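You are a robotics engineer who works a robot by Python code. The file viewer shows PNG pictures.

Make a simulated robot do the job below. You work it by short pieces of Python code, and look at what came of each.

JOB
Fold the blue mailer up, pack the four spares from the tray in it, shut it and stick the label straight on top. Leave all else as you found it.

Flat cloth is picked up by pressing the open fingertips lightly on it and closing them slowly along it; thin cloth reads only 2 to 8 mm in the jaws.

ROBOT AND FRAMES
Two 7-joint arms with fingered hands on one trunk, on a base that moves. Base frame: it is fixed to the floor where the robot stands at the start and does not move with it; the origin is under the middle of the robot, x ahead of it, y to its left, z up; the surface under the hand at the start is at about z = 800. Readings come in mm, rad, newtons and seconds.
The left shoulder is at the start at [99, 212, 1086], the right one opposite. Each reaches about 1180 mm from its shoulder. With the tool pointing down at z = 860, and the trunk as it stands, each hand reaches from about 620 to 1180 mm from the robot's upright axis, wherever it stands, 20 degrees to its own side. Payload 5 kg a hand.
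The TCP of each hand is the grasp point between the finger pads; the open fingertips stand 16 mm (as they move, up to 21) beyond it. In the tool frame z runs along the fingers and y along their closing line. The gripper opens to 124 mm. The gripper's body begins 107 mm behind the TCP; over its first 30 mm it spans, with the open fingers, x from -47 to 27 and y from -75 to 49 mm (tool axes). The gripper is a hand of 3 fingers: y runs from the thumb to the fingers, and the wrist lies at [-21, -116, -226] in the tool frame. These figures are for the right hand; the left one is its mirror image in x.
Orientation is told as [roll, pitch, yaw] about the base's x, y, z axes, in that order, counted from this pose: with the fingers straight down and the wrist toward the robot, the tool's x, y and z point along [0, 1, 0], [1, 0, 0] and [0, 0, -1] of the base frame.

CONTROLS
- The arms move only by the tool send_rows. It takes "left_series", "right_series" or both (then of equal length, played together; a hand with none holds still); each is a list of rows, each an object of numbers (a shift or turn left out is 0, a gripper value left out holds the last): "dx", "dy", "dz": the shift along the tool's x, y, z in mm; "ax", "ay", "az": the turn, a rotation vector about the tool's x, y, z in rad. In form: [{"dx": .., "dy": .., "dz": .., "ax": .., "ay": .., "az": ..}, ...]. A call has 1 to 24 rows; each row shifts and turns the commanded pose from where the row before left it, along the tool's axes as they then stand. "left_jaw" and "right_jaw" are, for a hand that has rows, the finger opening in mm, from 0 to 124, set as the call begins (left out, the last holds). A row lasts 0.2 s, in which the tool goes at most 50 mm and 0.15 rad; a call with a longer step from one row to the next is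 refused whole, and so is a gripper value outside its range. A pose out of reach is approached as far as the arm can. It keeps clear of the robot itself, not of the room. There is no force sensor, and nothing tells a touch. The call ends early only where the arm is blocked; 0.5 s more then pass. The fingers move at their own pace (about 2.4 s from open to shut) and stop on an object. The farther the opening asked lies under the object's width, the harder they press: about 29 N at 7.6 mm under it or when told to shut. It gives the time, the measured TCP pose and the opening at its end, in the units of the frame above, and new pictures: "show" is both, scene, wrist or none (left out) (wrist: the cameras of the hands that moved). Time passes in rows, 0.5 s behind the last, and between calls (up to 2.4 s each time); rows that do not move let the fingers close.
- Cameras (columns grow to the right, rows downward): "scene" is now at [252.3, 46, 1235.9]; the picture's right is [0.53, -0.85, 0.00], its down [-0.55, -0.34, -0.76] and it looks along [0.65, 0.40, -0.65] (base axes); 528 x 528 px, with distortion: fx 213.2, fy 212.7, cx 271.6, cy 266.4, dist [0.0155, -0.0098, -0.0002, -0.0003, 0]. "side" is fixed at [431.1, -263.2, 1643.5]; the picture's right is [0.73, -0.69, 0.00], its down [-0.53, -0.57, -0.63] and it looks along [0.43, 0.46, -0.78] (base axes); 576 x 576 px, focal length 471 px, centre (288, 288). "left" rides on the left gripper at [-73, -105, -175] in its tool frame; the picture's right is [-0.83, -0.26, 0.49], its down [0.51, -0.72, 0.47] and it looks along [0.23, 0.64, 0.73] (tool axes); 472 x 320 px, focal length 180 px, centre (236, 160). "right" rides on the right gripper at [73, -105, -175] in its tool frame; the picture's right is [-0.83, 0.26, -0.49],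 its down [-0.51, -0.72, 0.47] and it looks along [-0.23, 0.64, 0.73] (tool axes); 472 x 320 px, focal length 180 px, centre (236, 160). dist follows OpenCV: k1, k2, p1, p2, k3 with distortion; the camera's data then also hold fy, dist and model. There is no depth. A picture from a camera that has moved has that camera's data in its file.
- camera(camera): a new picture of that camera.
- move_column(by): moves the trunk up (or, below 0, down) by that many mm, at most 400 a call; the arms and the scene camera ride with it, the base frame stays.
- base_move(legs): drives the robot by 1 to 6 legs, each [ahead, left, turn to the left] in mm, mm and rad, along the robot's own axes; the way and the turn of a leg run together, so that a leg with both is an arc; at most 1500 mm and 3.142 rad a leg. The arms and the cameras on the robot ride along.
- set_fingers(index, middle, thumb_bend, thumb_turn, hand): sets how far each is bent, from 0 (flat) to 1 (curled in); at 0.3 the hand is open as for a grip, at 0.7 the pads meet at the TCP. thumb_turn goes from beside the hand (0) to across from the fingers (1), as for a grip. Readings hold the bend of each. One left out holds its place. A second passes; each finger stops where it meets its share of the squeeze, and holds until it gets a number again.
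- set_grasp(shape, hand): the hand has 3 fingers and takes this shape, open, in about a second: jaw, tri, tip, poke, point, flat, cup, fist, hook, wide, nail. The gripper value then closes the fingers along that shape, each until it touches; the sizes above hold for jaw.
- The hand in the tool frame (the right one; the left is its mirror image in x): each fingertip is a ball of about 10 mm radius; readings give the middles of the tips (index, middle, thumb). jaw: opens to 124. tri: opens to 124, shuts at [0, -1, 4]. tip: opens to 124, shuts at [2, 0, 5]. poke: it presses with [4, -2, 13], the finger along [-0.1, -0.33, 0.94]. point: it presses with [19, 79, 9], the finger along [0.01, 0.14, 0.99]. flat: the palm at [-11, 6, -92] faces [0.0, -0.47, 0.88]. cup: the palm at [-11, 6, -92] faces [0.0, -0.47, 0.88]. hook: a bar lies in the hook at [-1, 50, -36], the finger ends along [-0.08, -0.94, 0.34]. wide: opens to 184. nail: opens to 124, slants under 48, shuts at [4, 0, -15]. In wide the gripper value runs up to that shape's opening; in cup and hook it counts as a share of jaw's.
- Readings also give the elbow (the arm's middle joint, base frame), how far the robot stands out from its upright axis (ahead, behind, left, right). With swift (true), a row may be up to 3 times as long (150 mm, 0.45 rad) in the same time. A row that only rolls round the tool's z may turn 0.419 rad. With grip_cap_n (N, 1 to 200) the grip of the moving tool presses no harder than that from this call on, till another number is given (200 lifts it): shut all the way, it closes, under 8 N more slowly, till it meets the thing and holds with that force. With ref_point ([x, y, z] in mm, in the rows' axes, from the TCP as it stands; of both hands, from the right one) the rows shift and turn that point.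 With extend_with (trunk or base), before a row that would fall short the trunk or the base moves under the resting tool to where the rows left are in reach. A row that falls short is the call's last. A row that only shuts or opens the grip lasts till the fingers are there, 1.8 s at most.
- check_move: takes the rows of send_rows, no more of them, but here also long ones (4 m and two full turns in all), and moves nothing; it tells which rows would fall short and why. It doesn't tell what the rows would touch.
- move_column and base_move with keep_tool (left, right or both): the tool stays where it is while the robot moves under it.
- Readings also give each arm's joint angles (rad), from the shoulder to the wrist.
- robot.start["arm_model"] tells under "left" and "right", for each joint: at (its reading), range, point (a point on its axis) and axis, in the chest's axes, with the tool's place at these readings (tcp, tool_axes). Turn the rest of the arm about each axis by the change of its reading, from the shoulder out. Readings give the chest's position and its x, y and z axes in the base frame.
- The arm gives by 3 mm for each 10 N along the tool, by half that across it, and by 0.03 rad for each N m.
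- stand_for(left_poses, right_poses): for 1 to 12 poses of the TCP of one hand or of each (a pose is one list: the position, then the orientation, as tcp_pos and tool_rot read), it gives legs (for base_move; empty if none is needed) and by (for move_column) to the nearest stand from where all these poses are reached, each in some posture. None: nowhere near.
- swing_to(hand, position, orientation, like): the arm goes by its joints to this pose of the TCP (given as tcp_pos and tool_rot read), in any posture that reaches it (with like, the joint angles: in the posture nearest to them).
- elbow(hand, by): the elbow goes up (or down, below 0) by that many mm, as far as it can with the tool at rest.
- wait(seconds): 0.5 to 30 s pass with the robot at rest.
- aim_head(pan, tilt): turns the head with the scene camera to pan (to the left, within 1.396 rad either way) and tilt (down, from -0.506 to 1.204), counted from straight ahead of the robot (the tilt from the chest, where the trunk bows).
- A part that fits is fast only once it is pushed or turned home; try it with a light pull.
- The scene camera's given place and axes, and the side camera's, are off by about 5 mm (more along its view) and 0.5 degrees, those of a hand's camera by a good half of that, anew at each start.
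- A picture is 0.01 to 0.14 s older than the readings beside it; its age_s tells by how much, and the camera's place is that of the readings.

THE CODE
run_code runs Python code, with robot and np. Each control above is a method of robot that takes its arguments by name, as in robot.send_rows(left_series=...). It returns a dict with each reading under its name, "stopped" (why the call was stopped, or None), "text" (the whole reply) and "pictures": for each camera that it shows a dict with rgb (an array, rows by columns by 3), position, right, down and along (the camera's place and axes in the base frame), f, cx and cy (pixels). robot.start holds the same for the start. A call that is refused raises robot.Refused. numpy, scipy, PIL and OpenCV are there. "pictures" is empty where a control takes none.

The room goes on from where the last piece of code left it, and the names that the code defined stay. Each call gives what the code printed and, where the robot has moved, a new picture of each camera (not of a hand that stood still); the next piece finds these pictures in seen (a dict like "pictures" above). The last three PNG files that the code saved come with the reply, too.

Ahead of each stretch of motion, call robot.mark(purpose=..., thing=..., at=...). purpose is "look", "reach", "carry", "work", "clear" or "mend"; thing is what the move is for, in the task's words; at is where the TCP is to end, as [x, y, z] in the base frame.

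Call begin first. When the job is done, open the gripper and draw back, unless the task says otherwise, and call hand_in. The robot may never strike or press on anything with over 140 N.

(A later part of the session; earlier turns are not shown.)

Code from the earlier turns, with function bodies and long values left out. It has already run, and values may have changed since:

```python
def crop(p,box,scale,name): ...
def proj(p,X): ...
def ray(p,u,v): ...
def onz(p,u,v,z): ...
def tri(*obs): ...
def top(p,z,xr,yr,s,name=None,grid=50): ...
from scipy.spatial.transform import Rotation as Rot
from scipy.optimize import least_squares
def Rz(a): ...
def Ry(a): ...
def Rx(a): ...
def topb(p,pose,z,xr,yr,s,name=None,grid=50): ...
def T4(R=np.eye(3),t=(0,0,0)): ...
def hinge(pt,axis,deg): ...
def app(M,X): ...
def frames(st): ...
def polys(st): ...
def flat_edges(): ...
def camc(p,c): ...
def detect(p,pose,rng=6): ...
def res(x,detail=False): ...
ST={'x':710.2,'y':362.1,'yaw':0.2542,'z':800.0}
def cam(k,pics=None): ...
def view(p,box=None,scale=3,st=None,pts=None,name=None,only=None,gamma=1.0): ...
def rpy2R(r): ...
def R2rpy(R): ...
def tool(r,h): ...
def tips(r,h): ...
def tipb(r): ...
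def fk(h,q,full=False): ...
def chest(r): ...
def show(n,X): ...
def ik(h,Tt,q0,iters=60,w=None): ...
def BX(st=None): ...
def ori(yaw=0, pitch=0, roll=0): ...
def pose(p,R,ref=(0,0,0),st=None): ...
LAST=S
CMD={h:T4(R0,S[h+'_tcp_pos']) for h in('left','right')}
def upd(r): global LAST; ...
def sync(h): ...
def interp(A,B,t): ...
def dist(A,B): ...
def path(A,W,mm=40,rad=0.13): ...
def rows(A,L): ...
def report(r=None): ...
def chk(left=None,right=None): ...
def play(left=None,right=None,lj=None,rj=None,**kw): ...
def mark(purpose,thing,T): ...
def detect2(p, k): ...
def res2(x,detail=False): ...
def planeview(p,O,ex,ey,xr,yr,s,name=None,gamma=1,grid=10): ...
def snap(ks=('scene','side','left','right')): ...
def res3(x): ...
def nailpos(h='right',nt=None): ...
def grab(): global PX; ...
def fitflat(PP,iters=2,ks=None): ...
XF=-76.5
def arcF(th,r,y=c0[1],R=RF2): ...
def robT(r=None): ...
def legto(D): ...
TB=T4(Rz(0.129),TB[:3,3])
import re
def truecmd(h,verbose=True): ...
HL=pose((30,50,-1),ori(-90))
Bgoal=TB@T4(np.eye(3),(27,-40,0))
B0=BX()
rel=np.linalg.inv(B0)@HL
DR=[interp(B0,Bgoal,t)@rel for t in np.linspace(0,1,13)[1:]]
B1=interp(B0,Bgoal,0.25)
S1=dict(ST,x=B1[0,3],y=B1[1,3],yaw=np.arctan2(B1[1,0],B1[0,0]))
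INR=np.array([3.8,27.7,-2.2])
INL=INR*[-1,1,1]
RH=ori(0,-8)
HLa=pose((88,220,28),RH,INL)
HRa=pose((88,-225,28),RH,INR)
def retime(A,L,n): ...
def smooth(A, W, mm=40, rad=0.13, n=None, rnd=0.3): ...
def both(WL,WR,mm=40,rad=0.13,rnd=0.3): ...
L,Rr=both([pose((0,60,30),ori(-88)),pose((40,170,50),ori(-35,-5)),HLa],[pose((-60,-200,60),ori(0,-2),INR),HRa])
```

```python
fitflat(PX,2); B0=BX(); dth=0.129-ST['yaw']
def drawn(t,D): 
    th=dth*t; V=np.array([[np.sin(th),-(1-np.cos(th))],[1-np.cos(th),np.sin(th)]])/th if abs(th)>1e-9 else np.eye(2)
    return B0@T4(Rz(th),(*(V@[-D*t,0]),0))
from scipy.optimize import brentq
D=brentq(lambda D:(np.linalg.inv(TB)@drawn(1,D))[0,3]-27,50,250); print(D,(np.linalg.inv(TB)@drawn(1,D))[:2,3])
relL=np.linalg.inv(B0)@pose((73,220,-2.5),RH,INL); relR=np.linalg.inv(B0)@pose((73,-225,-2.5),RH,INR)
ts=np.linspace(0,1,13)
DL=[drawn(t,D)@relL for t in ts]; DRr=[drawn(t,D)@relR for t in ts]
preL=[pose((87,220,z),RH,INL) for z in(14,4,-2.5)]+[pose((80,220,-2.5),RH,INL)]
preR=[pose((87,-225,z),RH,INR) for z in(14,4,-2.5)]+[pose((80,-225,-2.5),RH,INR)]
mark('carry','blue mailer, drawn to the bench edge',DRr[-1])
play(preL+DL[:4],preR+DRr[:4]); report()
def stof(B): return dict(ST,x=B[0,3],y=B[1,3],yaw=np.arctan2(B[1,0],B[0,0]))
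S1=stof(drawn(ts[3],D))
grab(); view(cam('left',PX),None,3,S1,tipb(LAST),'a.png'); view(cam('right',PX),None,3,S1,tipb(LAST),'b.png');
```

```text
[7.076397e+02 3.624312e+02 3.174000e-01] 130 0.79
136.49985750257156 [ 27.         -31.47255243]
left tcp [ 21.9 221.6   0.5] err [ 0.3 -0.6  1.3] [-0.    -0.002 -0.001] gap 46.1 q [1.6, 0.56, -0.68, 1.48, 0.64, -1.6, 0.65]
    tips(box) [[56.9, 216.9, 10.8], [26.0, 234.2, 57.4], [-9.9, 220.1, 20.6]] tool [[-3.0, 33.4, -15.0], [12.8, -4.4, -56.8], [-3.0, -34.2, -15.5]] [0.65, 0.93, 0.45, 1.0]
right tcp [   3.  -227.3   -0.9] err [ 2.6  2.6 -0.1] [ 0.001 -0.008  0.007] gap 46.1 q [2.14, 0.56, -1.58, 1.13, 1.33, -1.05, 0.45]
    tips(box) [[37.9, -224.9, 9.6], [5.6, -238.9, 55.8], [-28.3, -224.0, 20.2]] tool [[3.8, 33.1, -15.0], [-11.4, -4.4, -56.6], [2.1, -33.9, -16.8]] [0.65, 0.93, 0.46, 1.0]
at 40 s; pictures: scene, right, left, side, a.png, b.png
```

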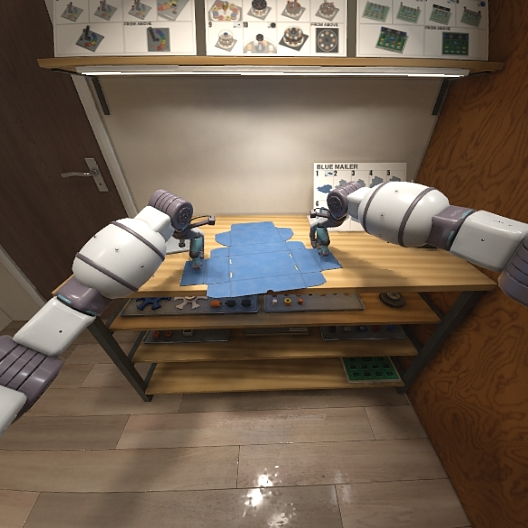

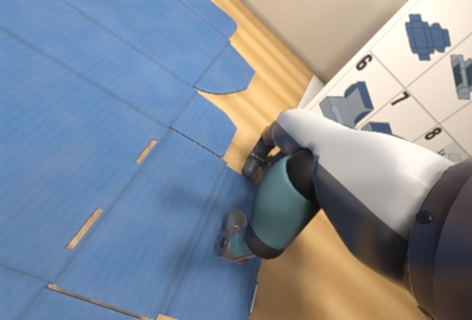

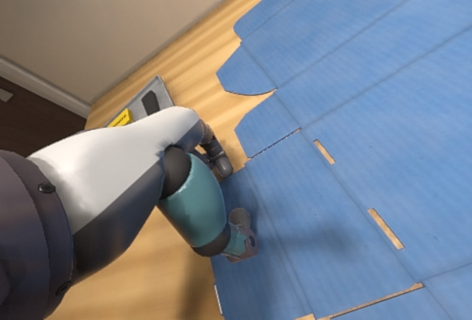

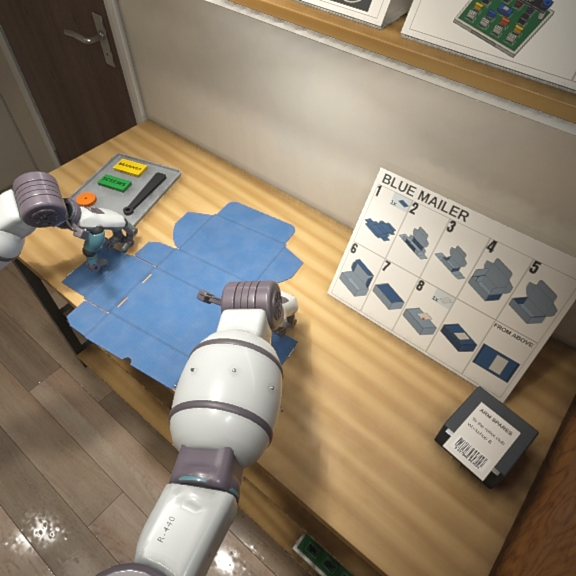

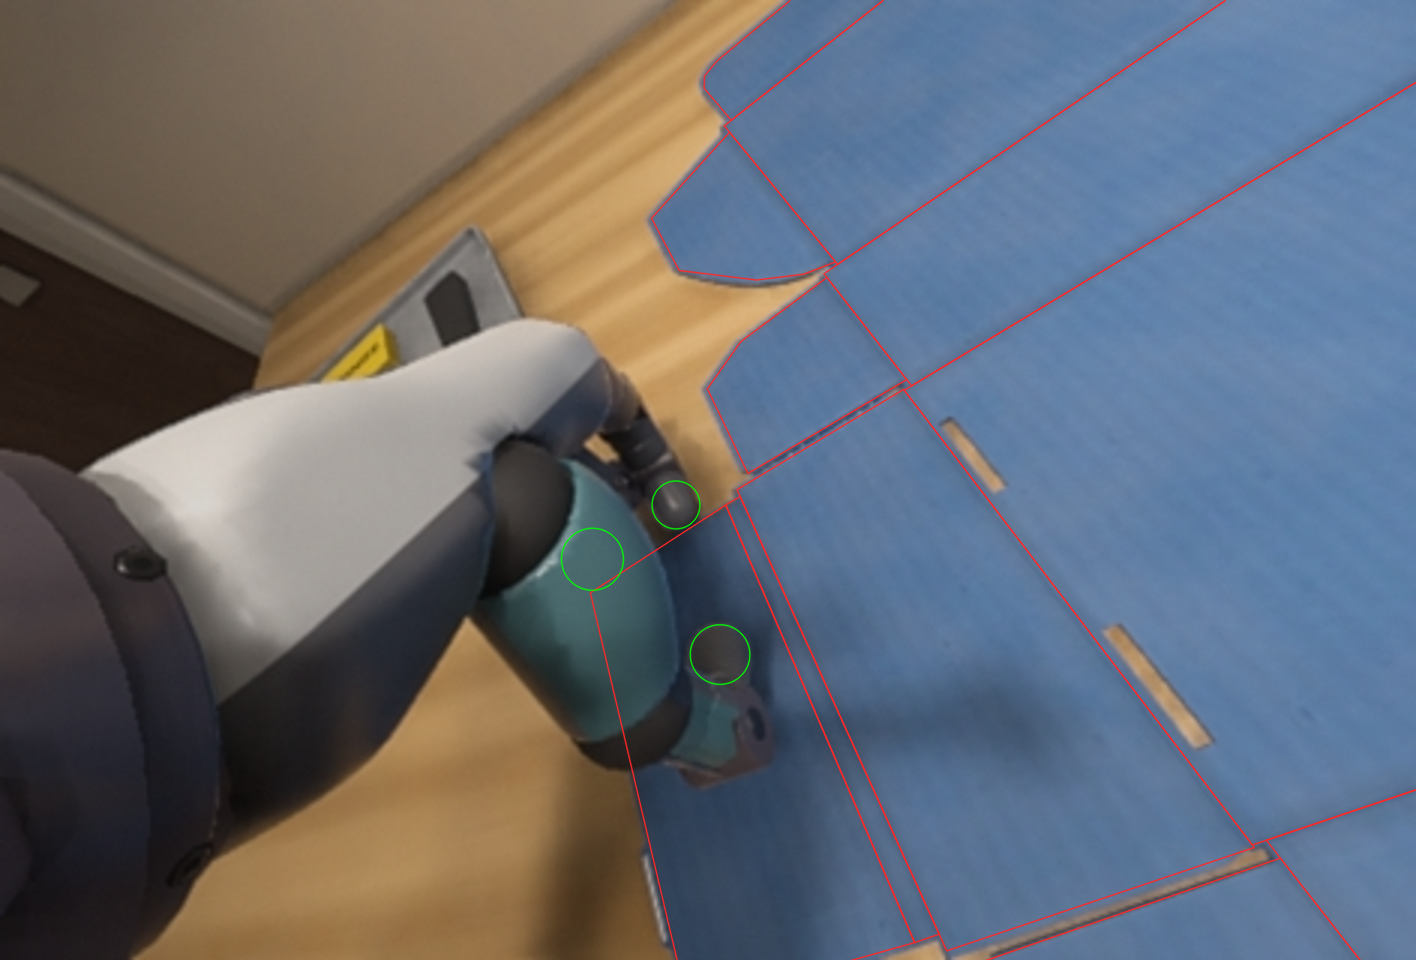

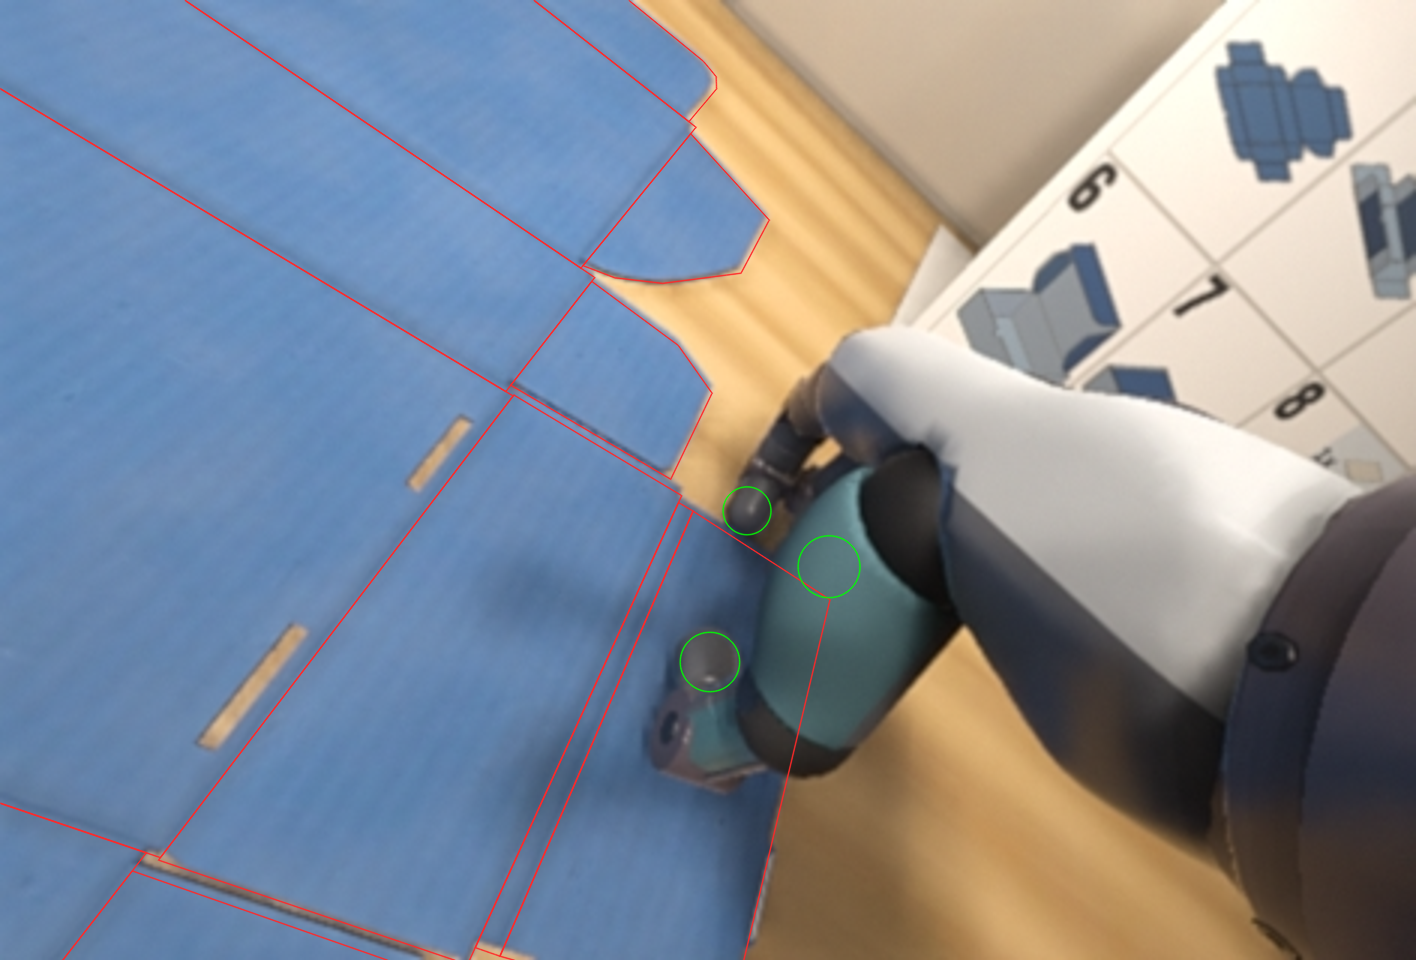

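```python
play(DL[4:],DRr[4:]); ST=stof(drawn(1,D)); grab(); fitflat(PX,3); report()
print('in bench frame',(np.linalg.inv(TB)@BX())[:2,3],ST['yaw']-0.129)
view(cam('left',PX),None,3,ST,tipb(LAST),'a.png'); view(cam('right',PX),None,3,ST,tipb(LAST),'b.png');
```

```text
[5.739577e+02 3.369668e+02 1.323000e-01] 126 0.73
left tcp [ 46.7 220.2  -0.3] err [0.6 1.3 0.5] [-0.002 -0.006  0.   ] gap 45.4 q [1.51, 0.65, -0.64, 1.7, 0.72, -1.63, 0.62]
    tips(box) [[80.2, 216.6, 10.0], [50.0, 233.1, 56.6], [14.9, 217.3, 19.6]] tool [[-3.5, 31.8, -14.7], [12.8, -4.4, -56.8], [-3.0, -34.2, -15.5]] [0.65, 0.93, 0.45, 1.0]
right tcp [ 4.500e+01 -2.338e+02  2.000e-01] err [ 0.3 -0.1  1. ] [-0.    -0.008  0.006] gap 45.6 q [2.18, 0.82, -1.64, 1.65, 1.16, -1.14, 0.89]
    tips(box) [[79.8, -230.0, 10.7], [48.1, -245.2, 56.9], [13.6, -231.8, 21.3]] tool [[3.8, 33.1, -15.0], [-11.4, -4.4, -56.6], [2.1, -33.9, -16.8]] [0.65, 0.93, 0.46, 1.0]
in bench frame [ 26.84691668 -26.7088199 ] 0.0033121824029898606
at 43 s; pictures: scene, right, left, side, a.png, b.png
```

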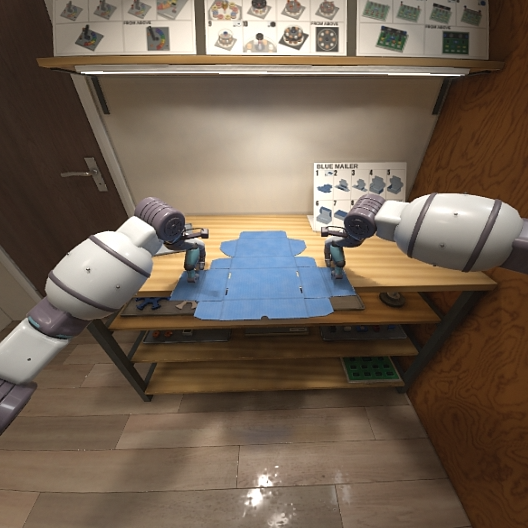

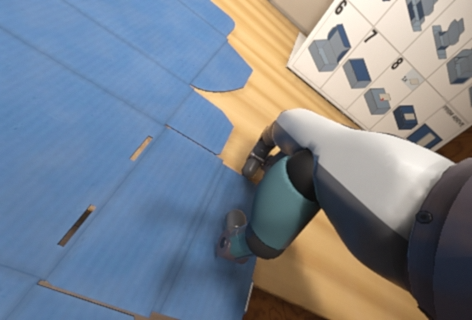

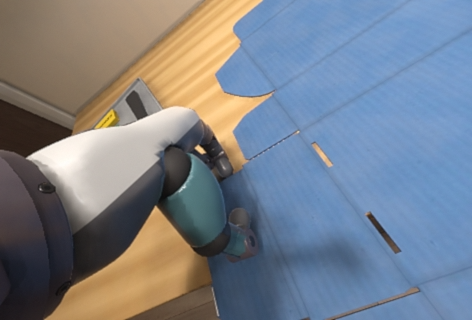

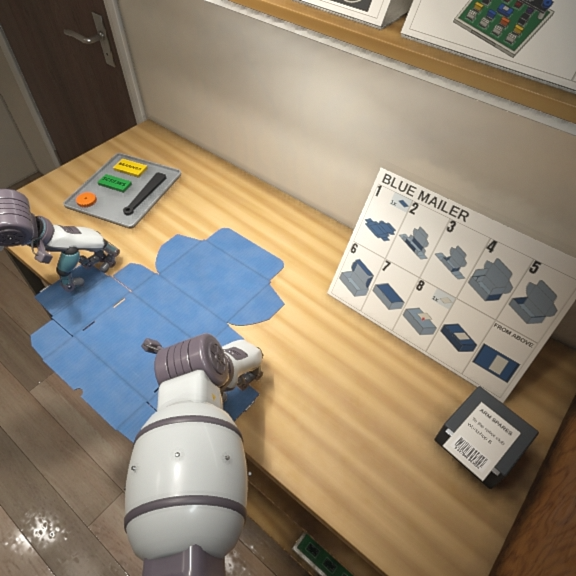

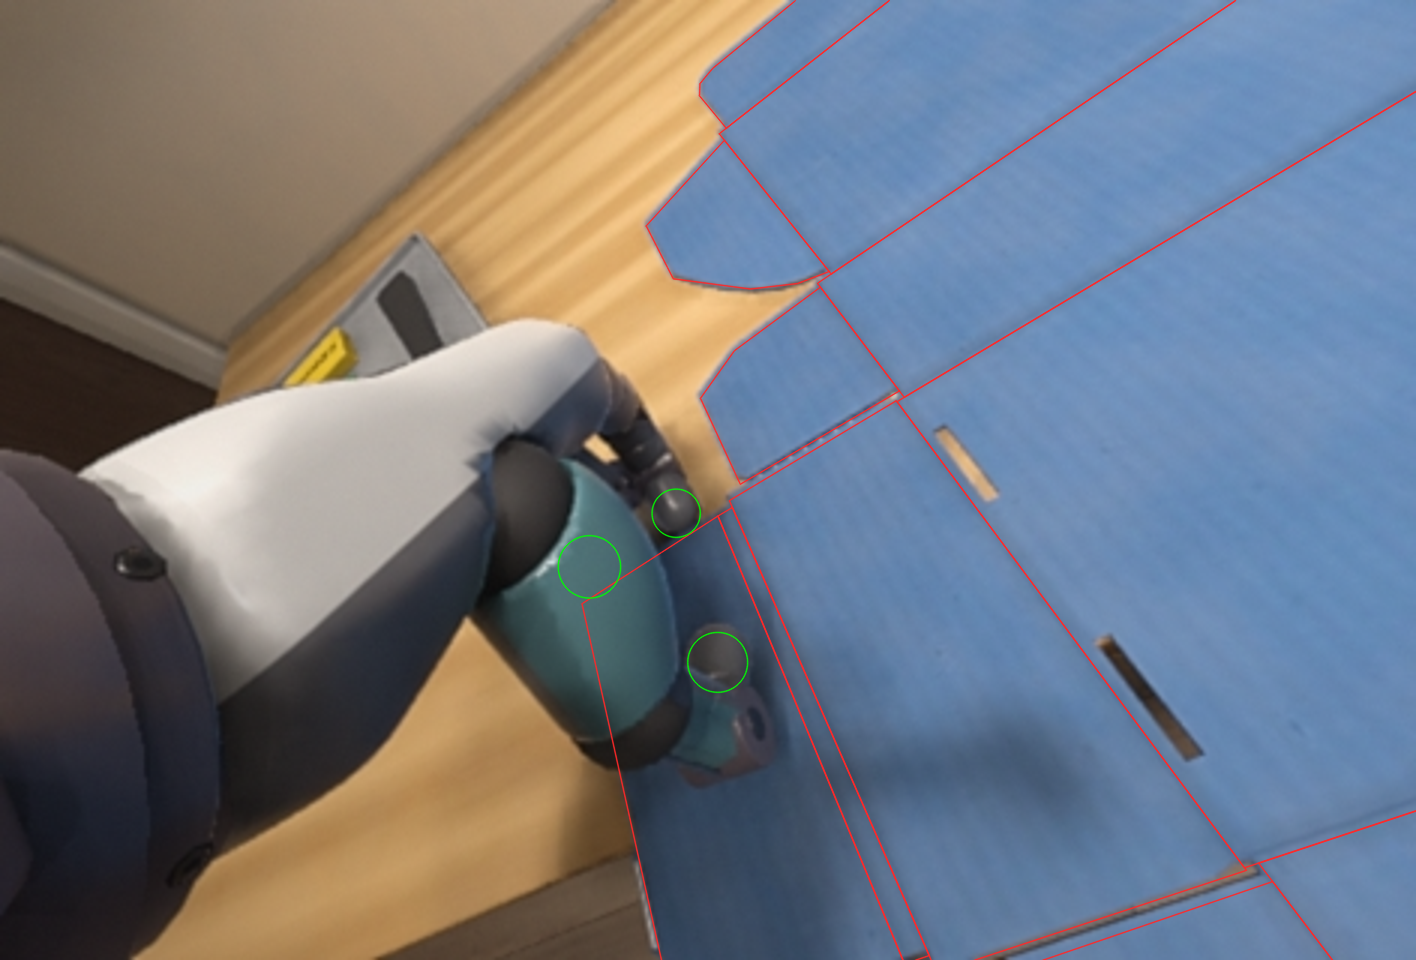

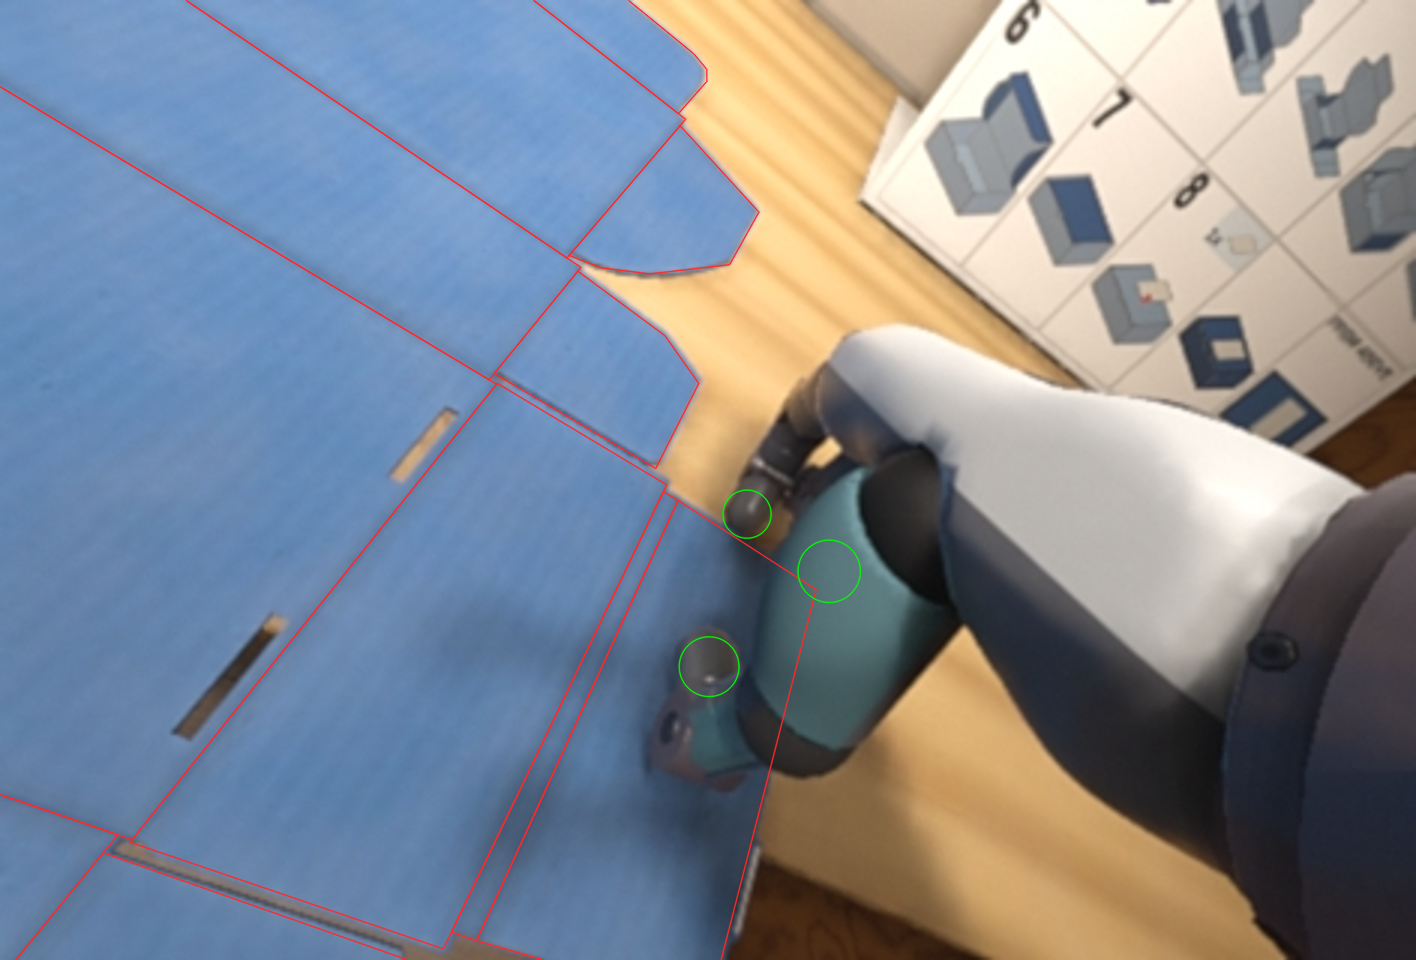

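```python
TH=np.array([2.3,-34.3,-17.0])   # thumb ball in nail shape
RF=ori(0,12)
HL=pose((30,45,30),ori(-90))
PR=pose((-172,-95,18),RF,TH)
mark('reach','front wall of the blue mailer, from below',PR)
L,Rr=both([pose((82,220,25),RH,INL),pose((45,120,50),ori(-55,-3)),HL],[pose((82,-228,25),RH,INR),pose((-80,-140,55),ori(0,5)),PR])
chk(L,Rr); play(L,Rr,lj=100)
r=upd(robot.set_fingers(index=0.93,hand='right')); report()
grab(); view(cam('right',PX),None,3,ST,tipb(LAST),'b.png');planeview(cam('left',PX),(0,-95,0),(1,0,0),(0,0,1),(-220,-60),(-20,90),6,'a.png',0.6);
```

```text
every row is in reach
left fingertips at the last pose, as now bent (base frame): [[600.0, 354.0, 845.0], [611.0, 391.0, 887.0], [591.0, 419.0, 846.0]]
right fingertips at the last pose, as now bent (base frame): [[482.0, 230.0, 829.0], [439.0, 209.0, 863.0], [417.0, 221.0, 817.0]]
left tcp [28.7 45.7 29.7] err [-1.3  0.7 -0.3] [-0.006 -0.004 -0.001] gap 100.9 q [1.66, 0.43, -0.7, 1.4, 1.42, -1.59, -0.81]
    tips(box) [[28.7, -13.4, 25.4], [41.3, 50.5, 86.5], [28.6, 106.5, 25.1]] tool [[0.0, 59.1, 4.7], [12.8, -4.4, -56.8], [-0.2, -60.8, 4.2]] [0.37, 0.93, 0.37, 0.98]
right tcp [-133.9  -96.7    8.6] err [1.  0.6 0.1] [-0.005 -0.001  0.004] gap 26.1 q [2.12, 0.84, -1.7, 2.32, 0.54, -1.42, 1.56]
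    tips(box) [[-159.7, -88.9, 56.4], [-150.0, -107.9, 63.1], [-170.4, -95.5, 18.2]] tool [[7.7, -15.2, -52.2], [-11.4, -4.4, -56.6], [1.3, -33.7, -17.0]] [0.92, 0.93, 0.45, 1.0]
at 48 s; pictures: scene, right, left, side, b.png, a.png
```

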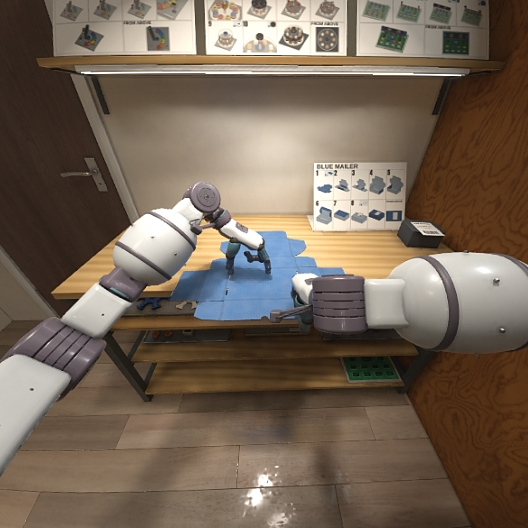

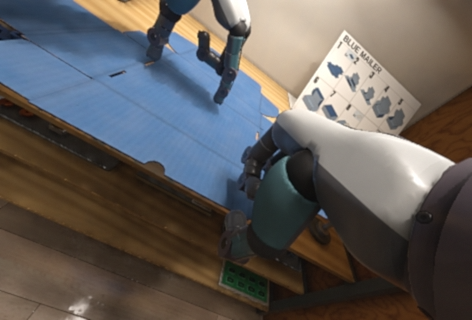

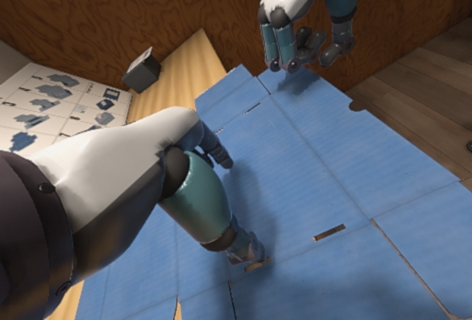

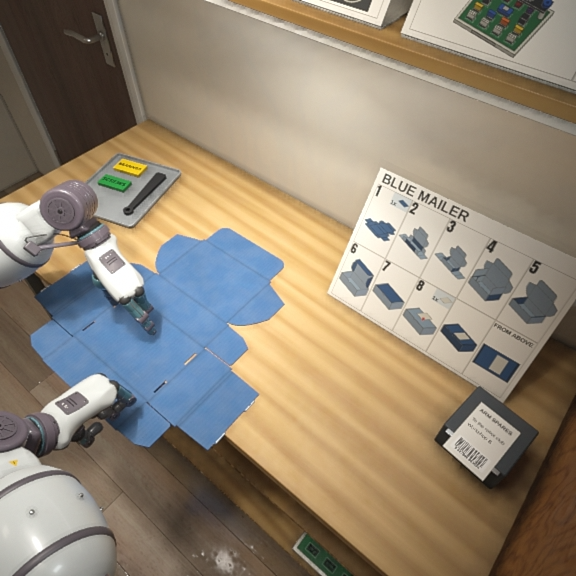

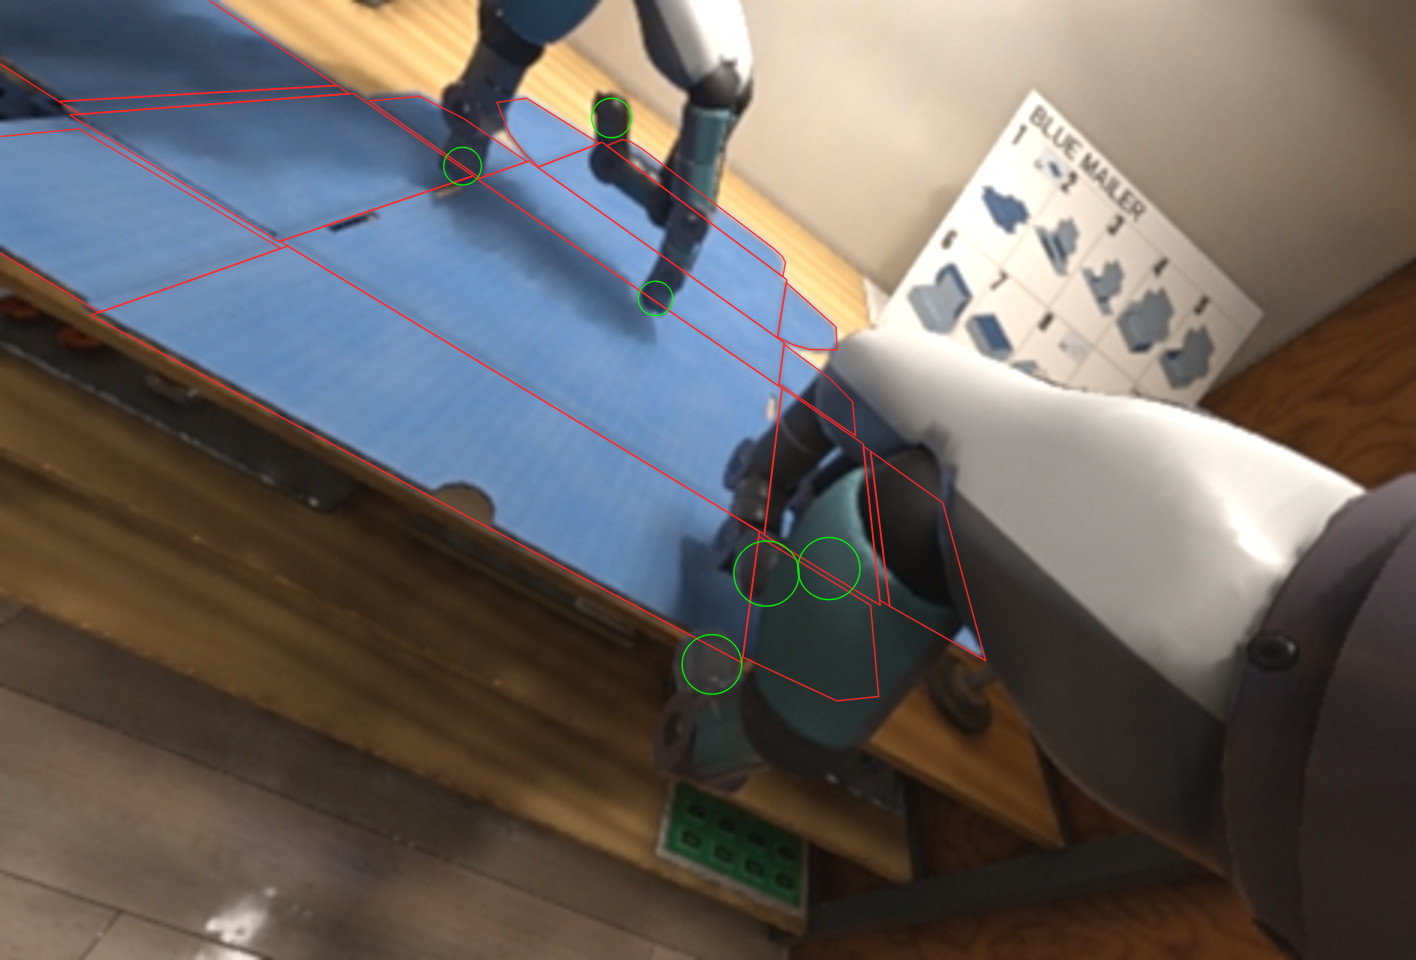

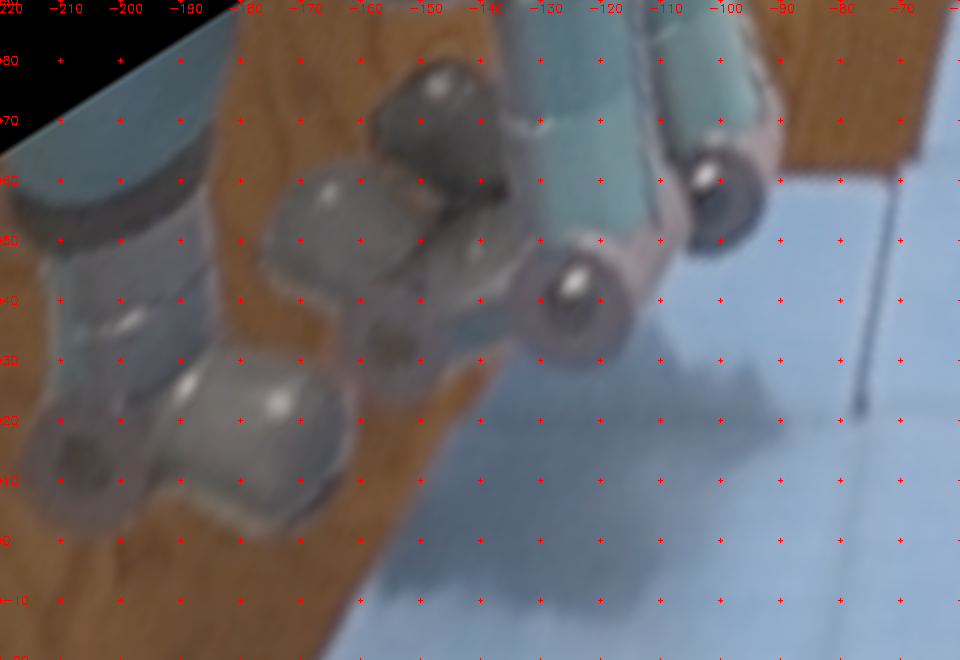

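```python
TH=np.array([1.8,-34.0,-17.0]); RF=ori(0,22)
def arcF(th,r=64,y=-95,R=None,off=11.5):
    t=np.radians(th); return pose((XF-r*np.cos(t)-off*np.sin(t),y,1+r*np.sin(t)-off*np.cos(t)),RF if R is None else R,TH)
HL=pose((30,45,14),ori(-90))
Rr=smooth(CMD['right'],[pose((-172,-95,-13),RF,TH),pose((-142,-95,-13),RF,TH)],12,0.07,rnd=0.25)
L=path(CMD['left'],[pose((30,45,21),ori(-90))],9)+path(pose((30,45,21),ori(-90)),[HL],3.5)
Rr+=[arcF(t,R=ori(0,22-t*0.1)) for t in(5,14,25,36,47)]
chk(None,Rr)
mark('work','front wall, folded up',arcF(95))
play(L,Rr); report()
ST['F']=47
grab(); view(cam('left',PX),None,3,ST,tipb(LAST),'a.png'); view(cam('right',PX),None,3,ST,tipb(LAST),'b.png');
```

```text
every row is in reach
right fingertips at the last pose, as now bent (base frame): [[466.0, 233.0, 879.0], [478.0, 215.0, 887.0], [460.0, 226.0, 839.0]]
left tcp [31.4 45.5 21.9] err [1.4 0.5 7.9] [-0.02  -0.003  0.002] gap 94.4 q [1.65, 0.42, -0.69, 1.4, 1.42, -1.58, -0.82]
    tips(box) [[33.4, -15.5, 19.7], [44.0, 51.0, 78.6], [32.6, 106.1, 17.2]] tool [[1.9, 60.9, 3.4], [12.8, -4.4, -56.8], [1.3, -60.7, 3.5]] [0.37, 0.93, 0.4, 0.99]
right tcp [-91.9 -95.9  33.9] err [-0.9  0.9  0.1] [-0.005 -0.008  0.004] gap 28.5 q [2.14, 0.83, -1.7, 2.26, 0.47, -1.38, 1.55]
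    tips(box) [[-124.8, -88.1, 80.8], [-113.3, -107.1, 86.5], [-131.6, -95.2, 38.1]] tool [[7.7, -17.0, -54.7], [-11.4, -4.4, -56.6], [0.8, -36.5, -16.1]] [0.93, 0.93, 0.43, 1.0]
at 51 s; pictures: scene, right, left, side, a.png, b.png
```

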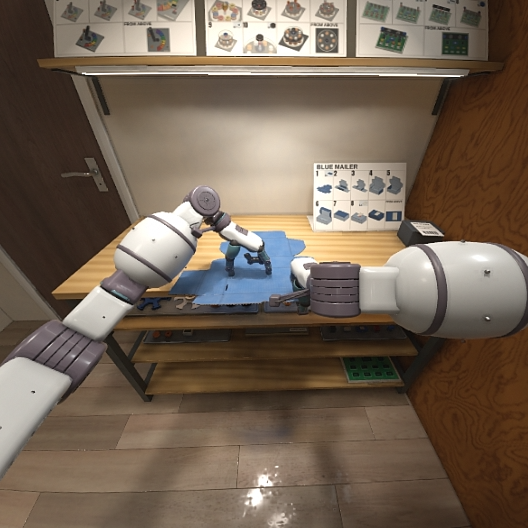

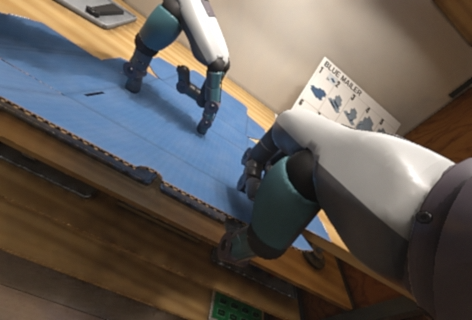

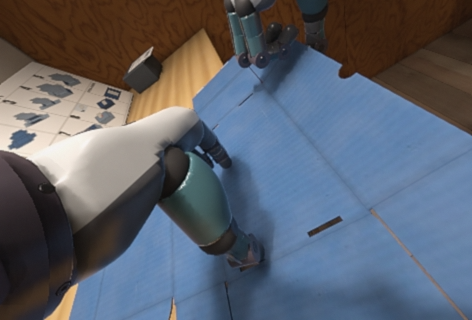

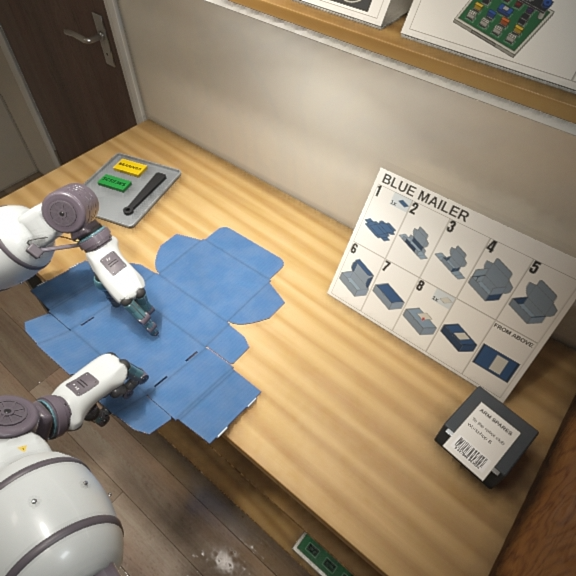

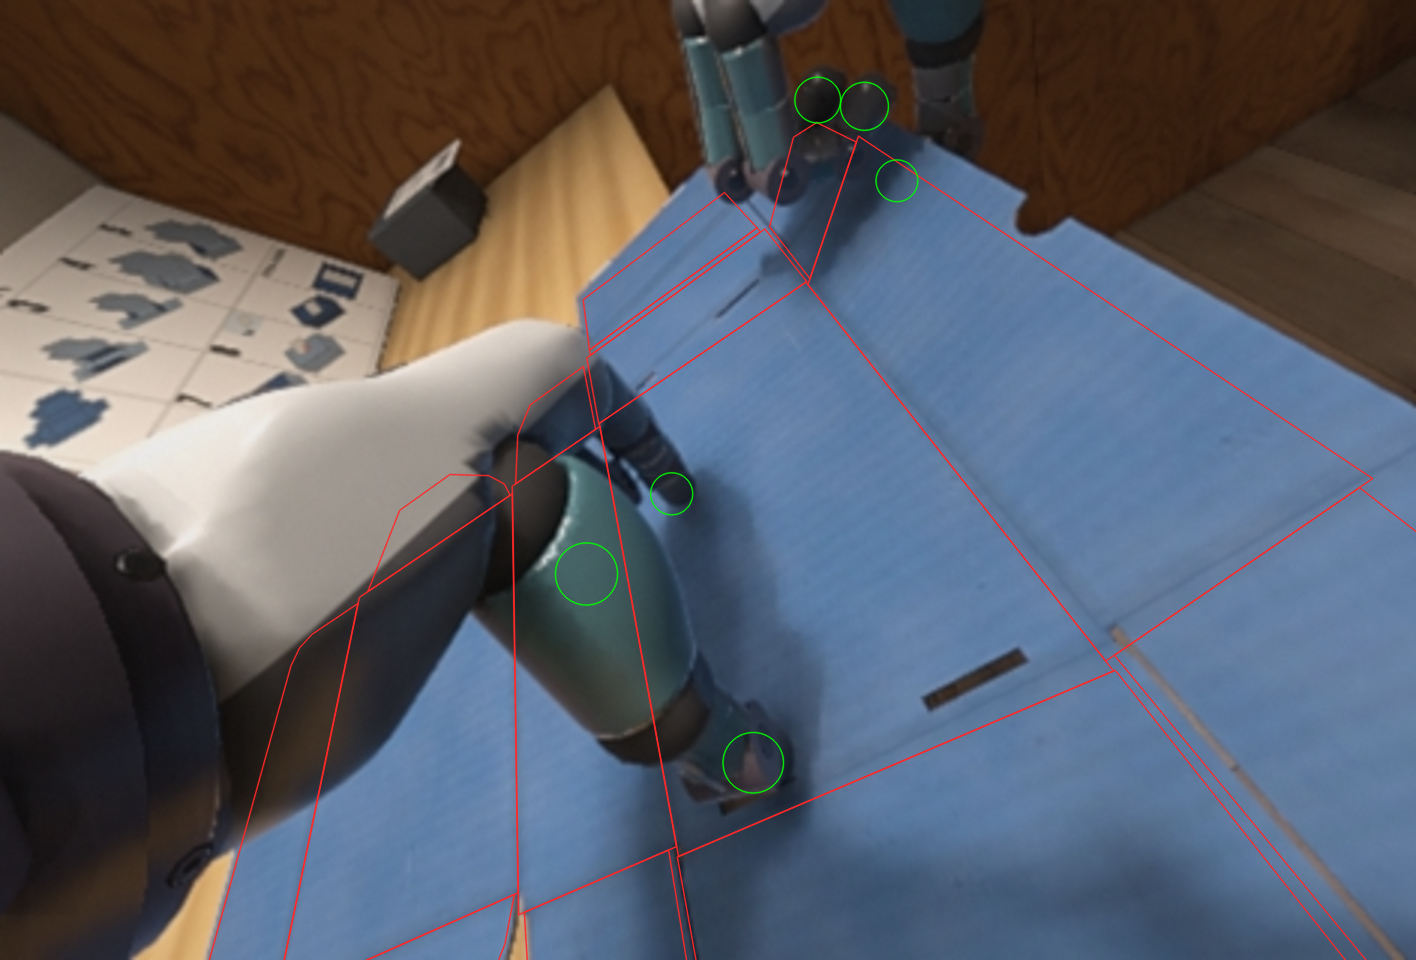

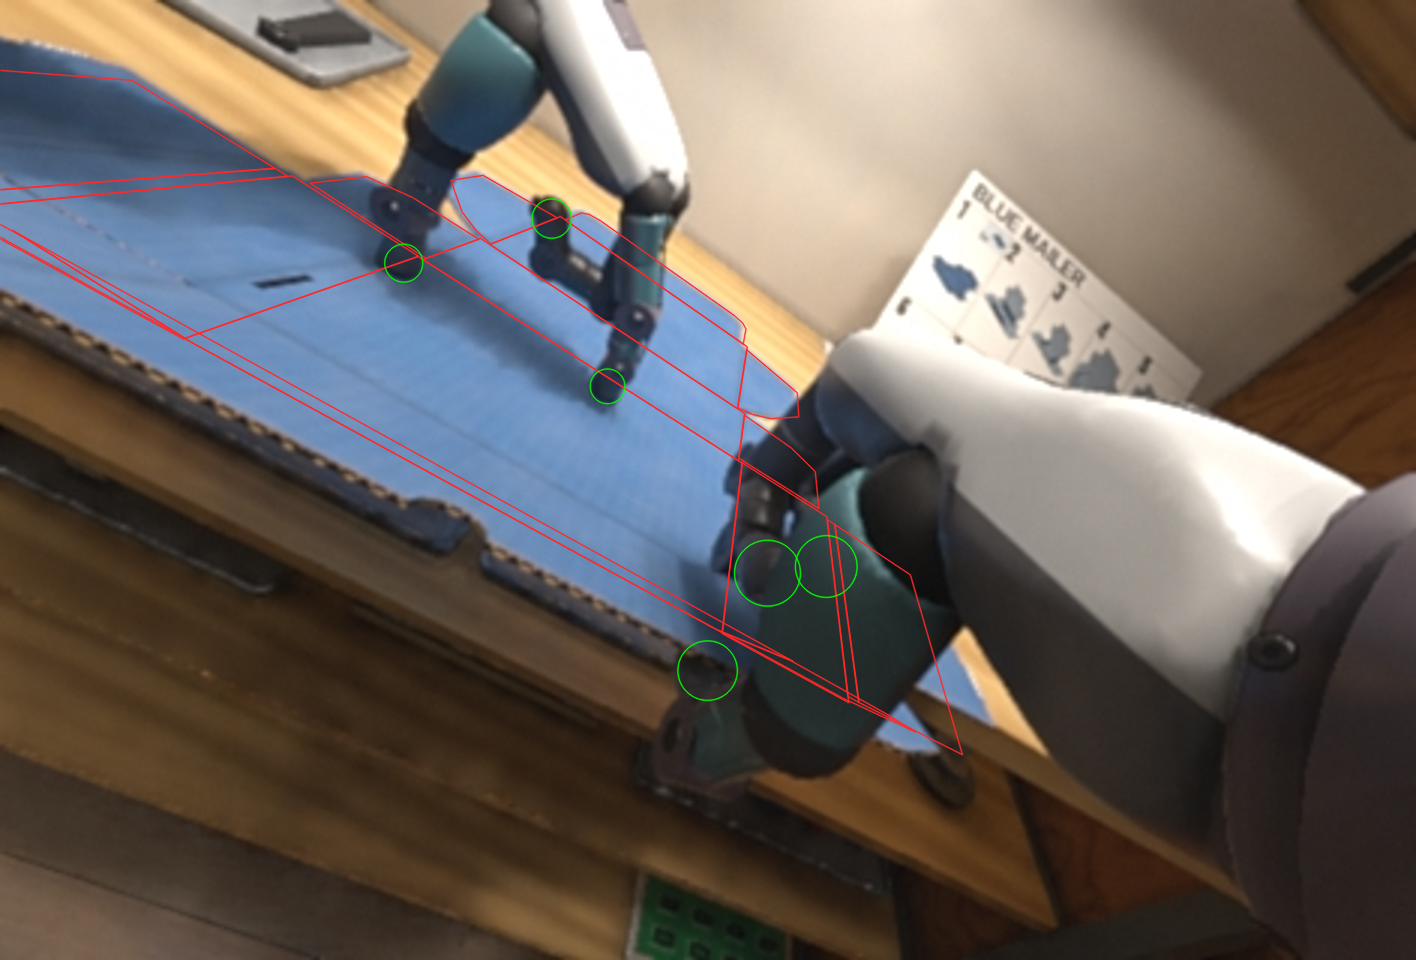

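```python
def fitpts(obs,free,st=None,PP=None,prior=None,quiet=False):
    st=dict(st or ST); PP=PP or PX; cams={k:cam(k,PP) for k in PP}
    sc_={'x':3,'y':3,'z':1.5,'yaw':.02,'pitch':.05,'roll':.05}; x0=np.array([st.get(f,0) for f in free],float); sg=np.array([(prior or {}).get(f,sc_.get(f,40)) for f in free],float)
    def rs(x,pri=True):
        s=dict(st,**dict(zip(free,x))); Fm=frames(s); r=[]
        for o in obs:
            k,uv,pan,pt=o[:4]; uv=np.array(uv,float); a=proj(cams[k],app(Fm[pan],(*pt,0)))
            if len(o)==4: r+=list(a-uv)
            else:
                b=proj(cams[k],app(Fm[pan],(*o[4],0))); d=(b-a)/np.linalg.norm(b-a); r.append((uv-a)@[-d[1],d[0]])
        return np.r_[r,(x-x0)/sg*0.5] if pri else np.array(r)
    s=least_squares(rs,x0,x_scale=sg,loss='soft_l1'); out=dict(st,**dict(zip(free,s.x)))
    if not quiet: print({f:round(float(out[f]),3) for f in free},'res',np.round(rs(s.x,False),1).tolist())
    return out
ob=[('left',(1115/3,632/3),'base',(-77,118)),('left',(975/3,680/3),'base',(-40.5,114)),('left',(738/3,299/3),'base',(-40.5,-114)),('left',(1048/3,205/3),'F',(-151.6,0)),
('left',(579/3,298/3),'iR',(70.5,-276)),('right',(283/3,282/3),'base',(-40.5,114)),('right',(455/3,520/3),'F',(-151.6,0)),('side',(259,397),'iR',(70.5,-276)),('side',(211,442),'iR',(-70.5,-276)),('side',(25.5,322),'eFL',(-133,188.6)),('side',(284,266),'tuck',(365,-99))]
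S1=fitpts(ob,['x','y','z','yaw','pitch','roll','F','B','oR'],prior={'z':10,'pitch':.2,'roll':.2})
view(cam('side',PX),(0,200,320,480),4,S1,None,'a.png'); view(cam('right',PX),None,3,S1,tipb(LAST),'b.png');
```

```text
{'x': 573.481, 'y': 335.667, 'z': 812.563, 'yaw': 0.146, 'pitch': 0.191, 'roll': 0.003, 'F': 13.357, 'B': 9.962, 'oR': 1.818} res [-1.7, -0.5, -0.1, 0.8, 0.1, 0.6, -0.0, -2.3, 0.0, 0.6, 0.4, 0.8, -1.6, -0.1, 2.0, -4.0, -1.5, 0.9, -2.1, 0.2, -0.6, -0.0]
at 51 s; pictures: a.png, b.png
```

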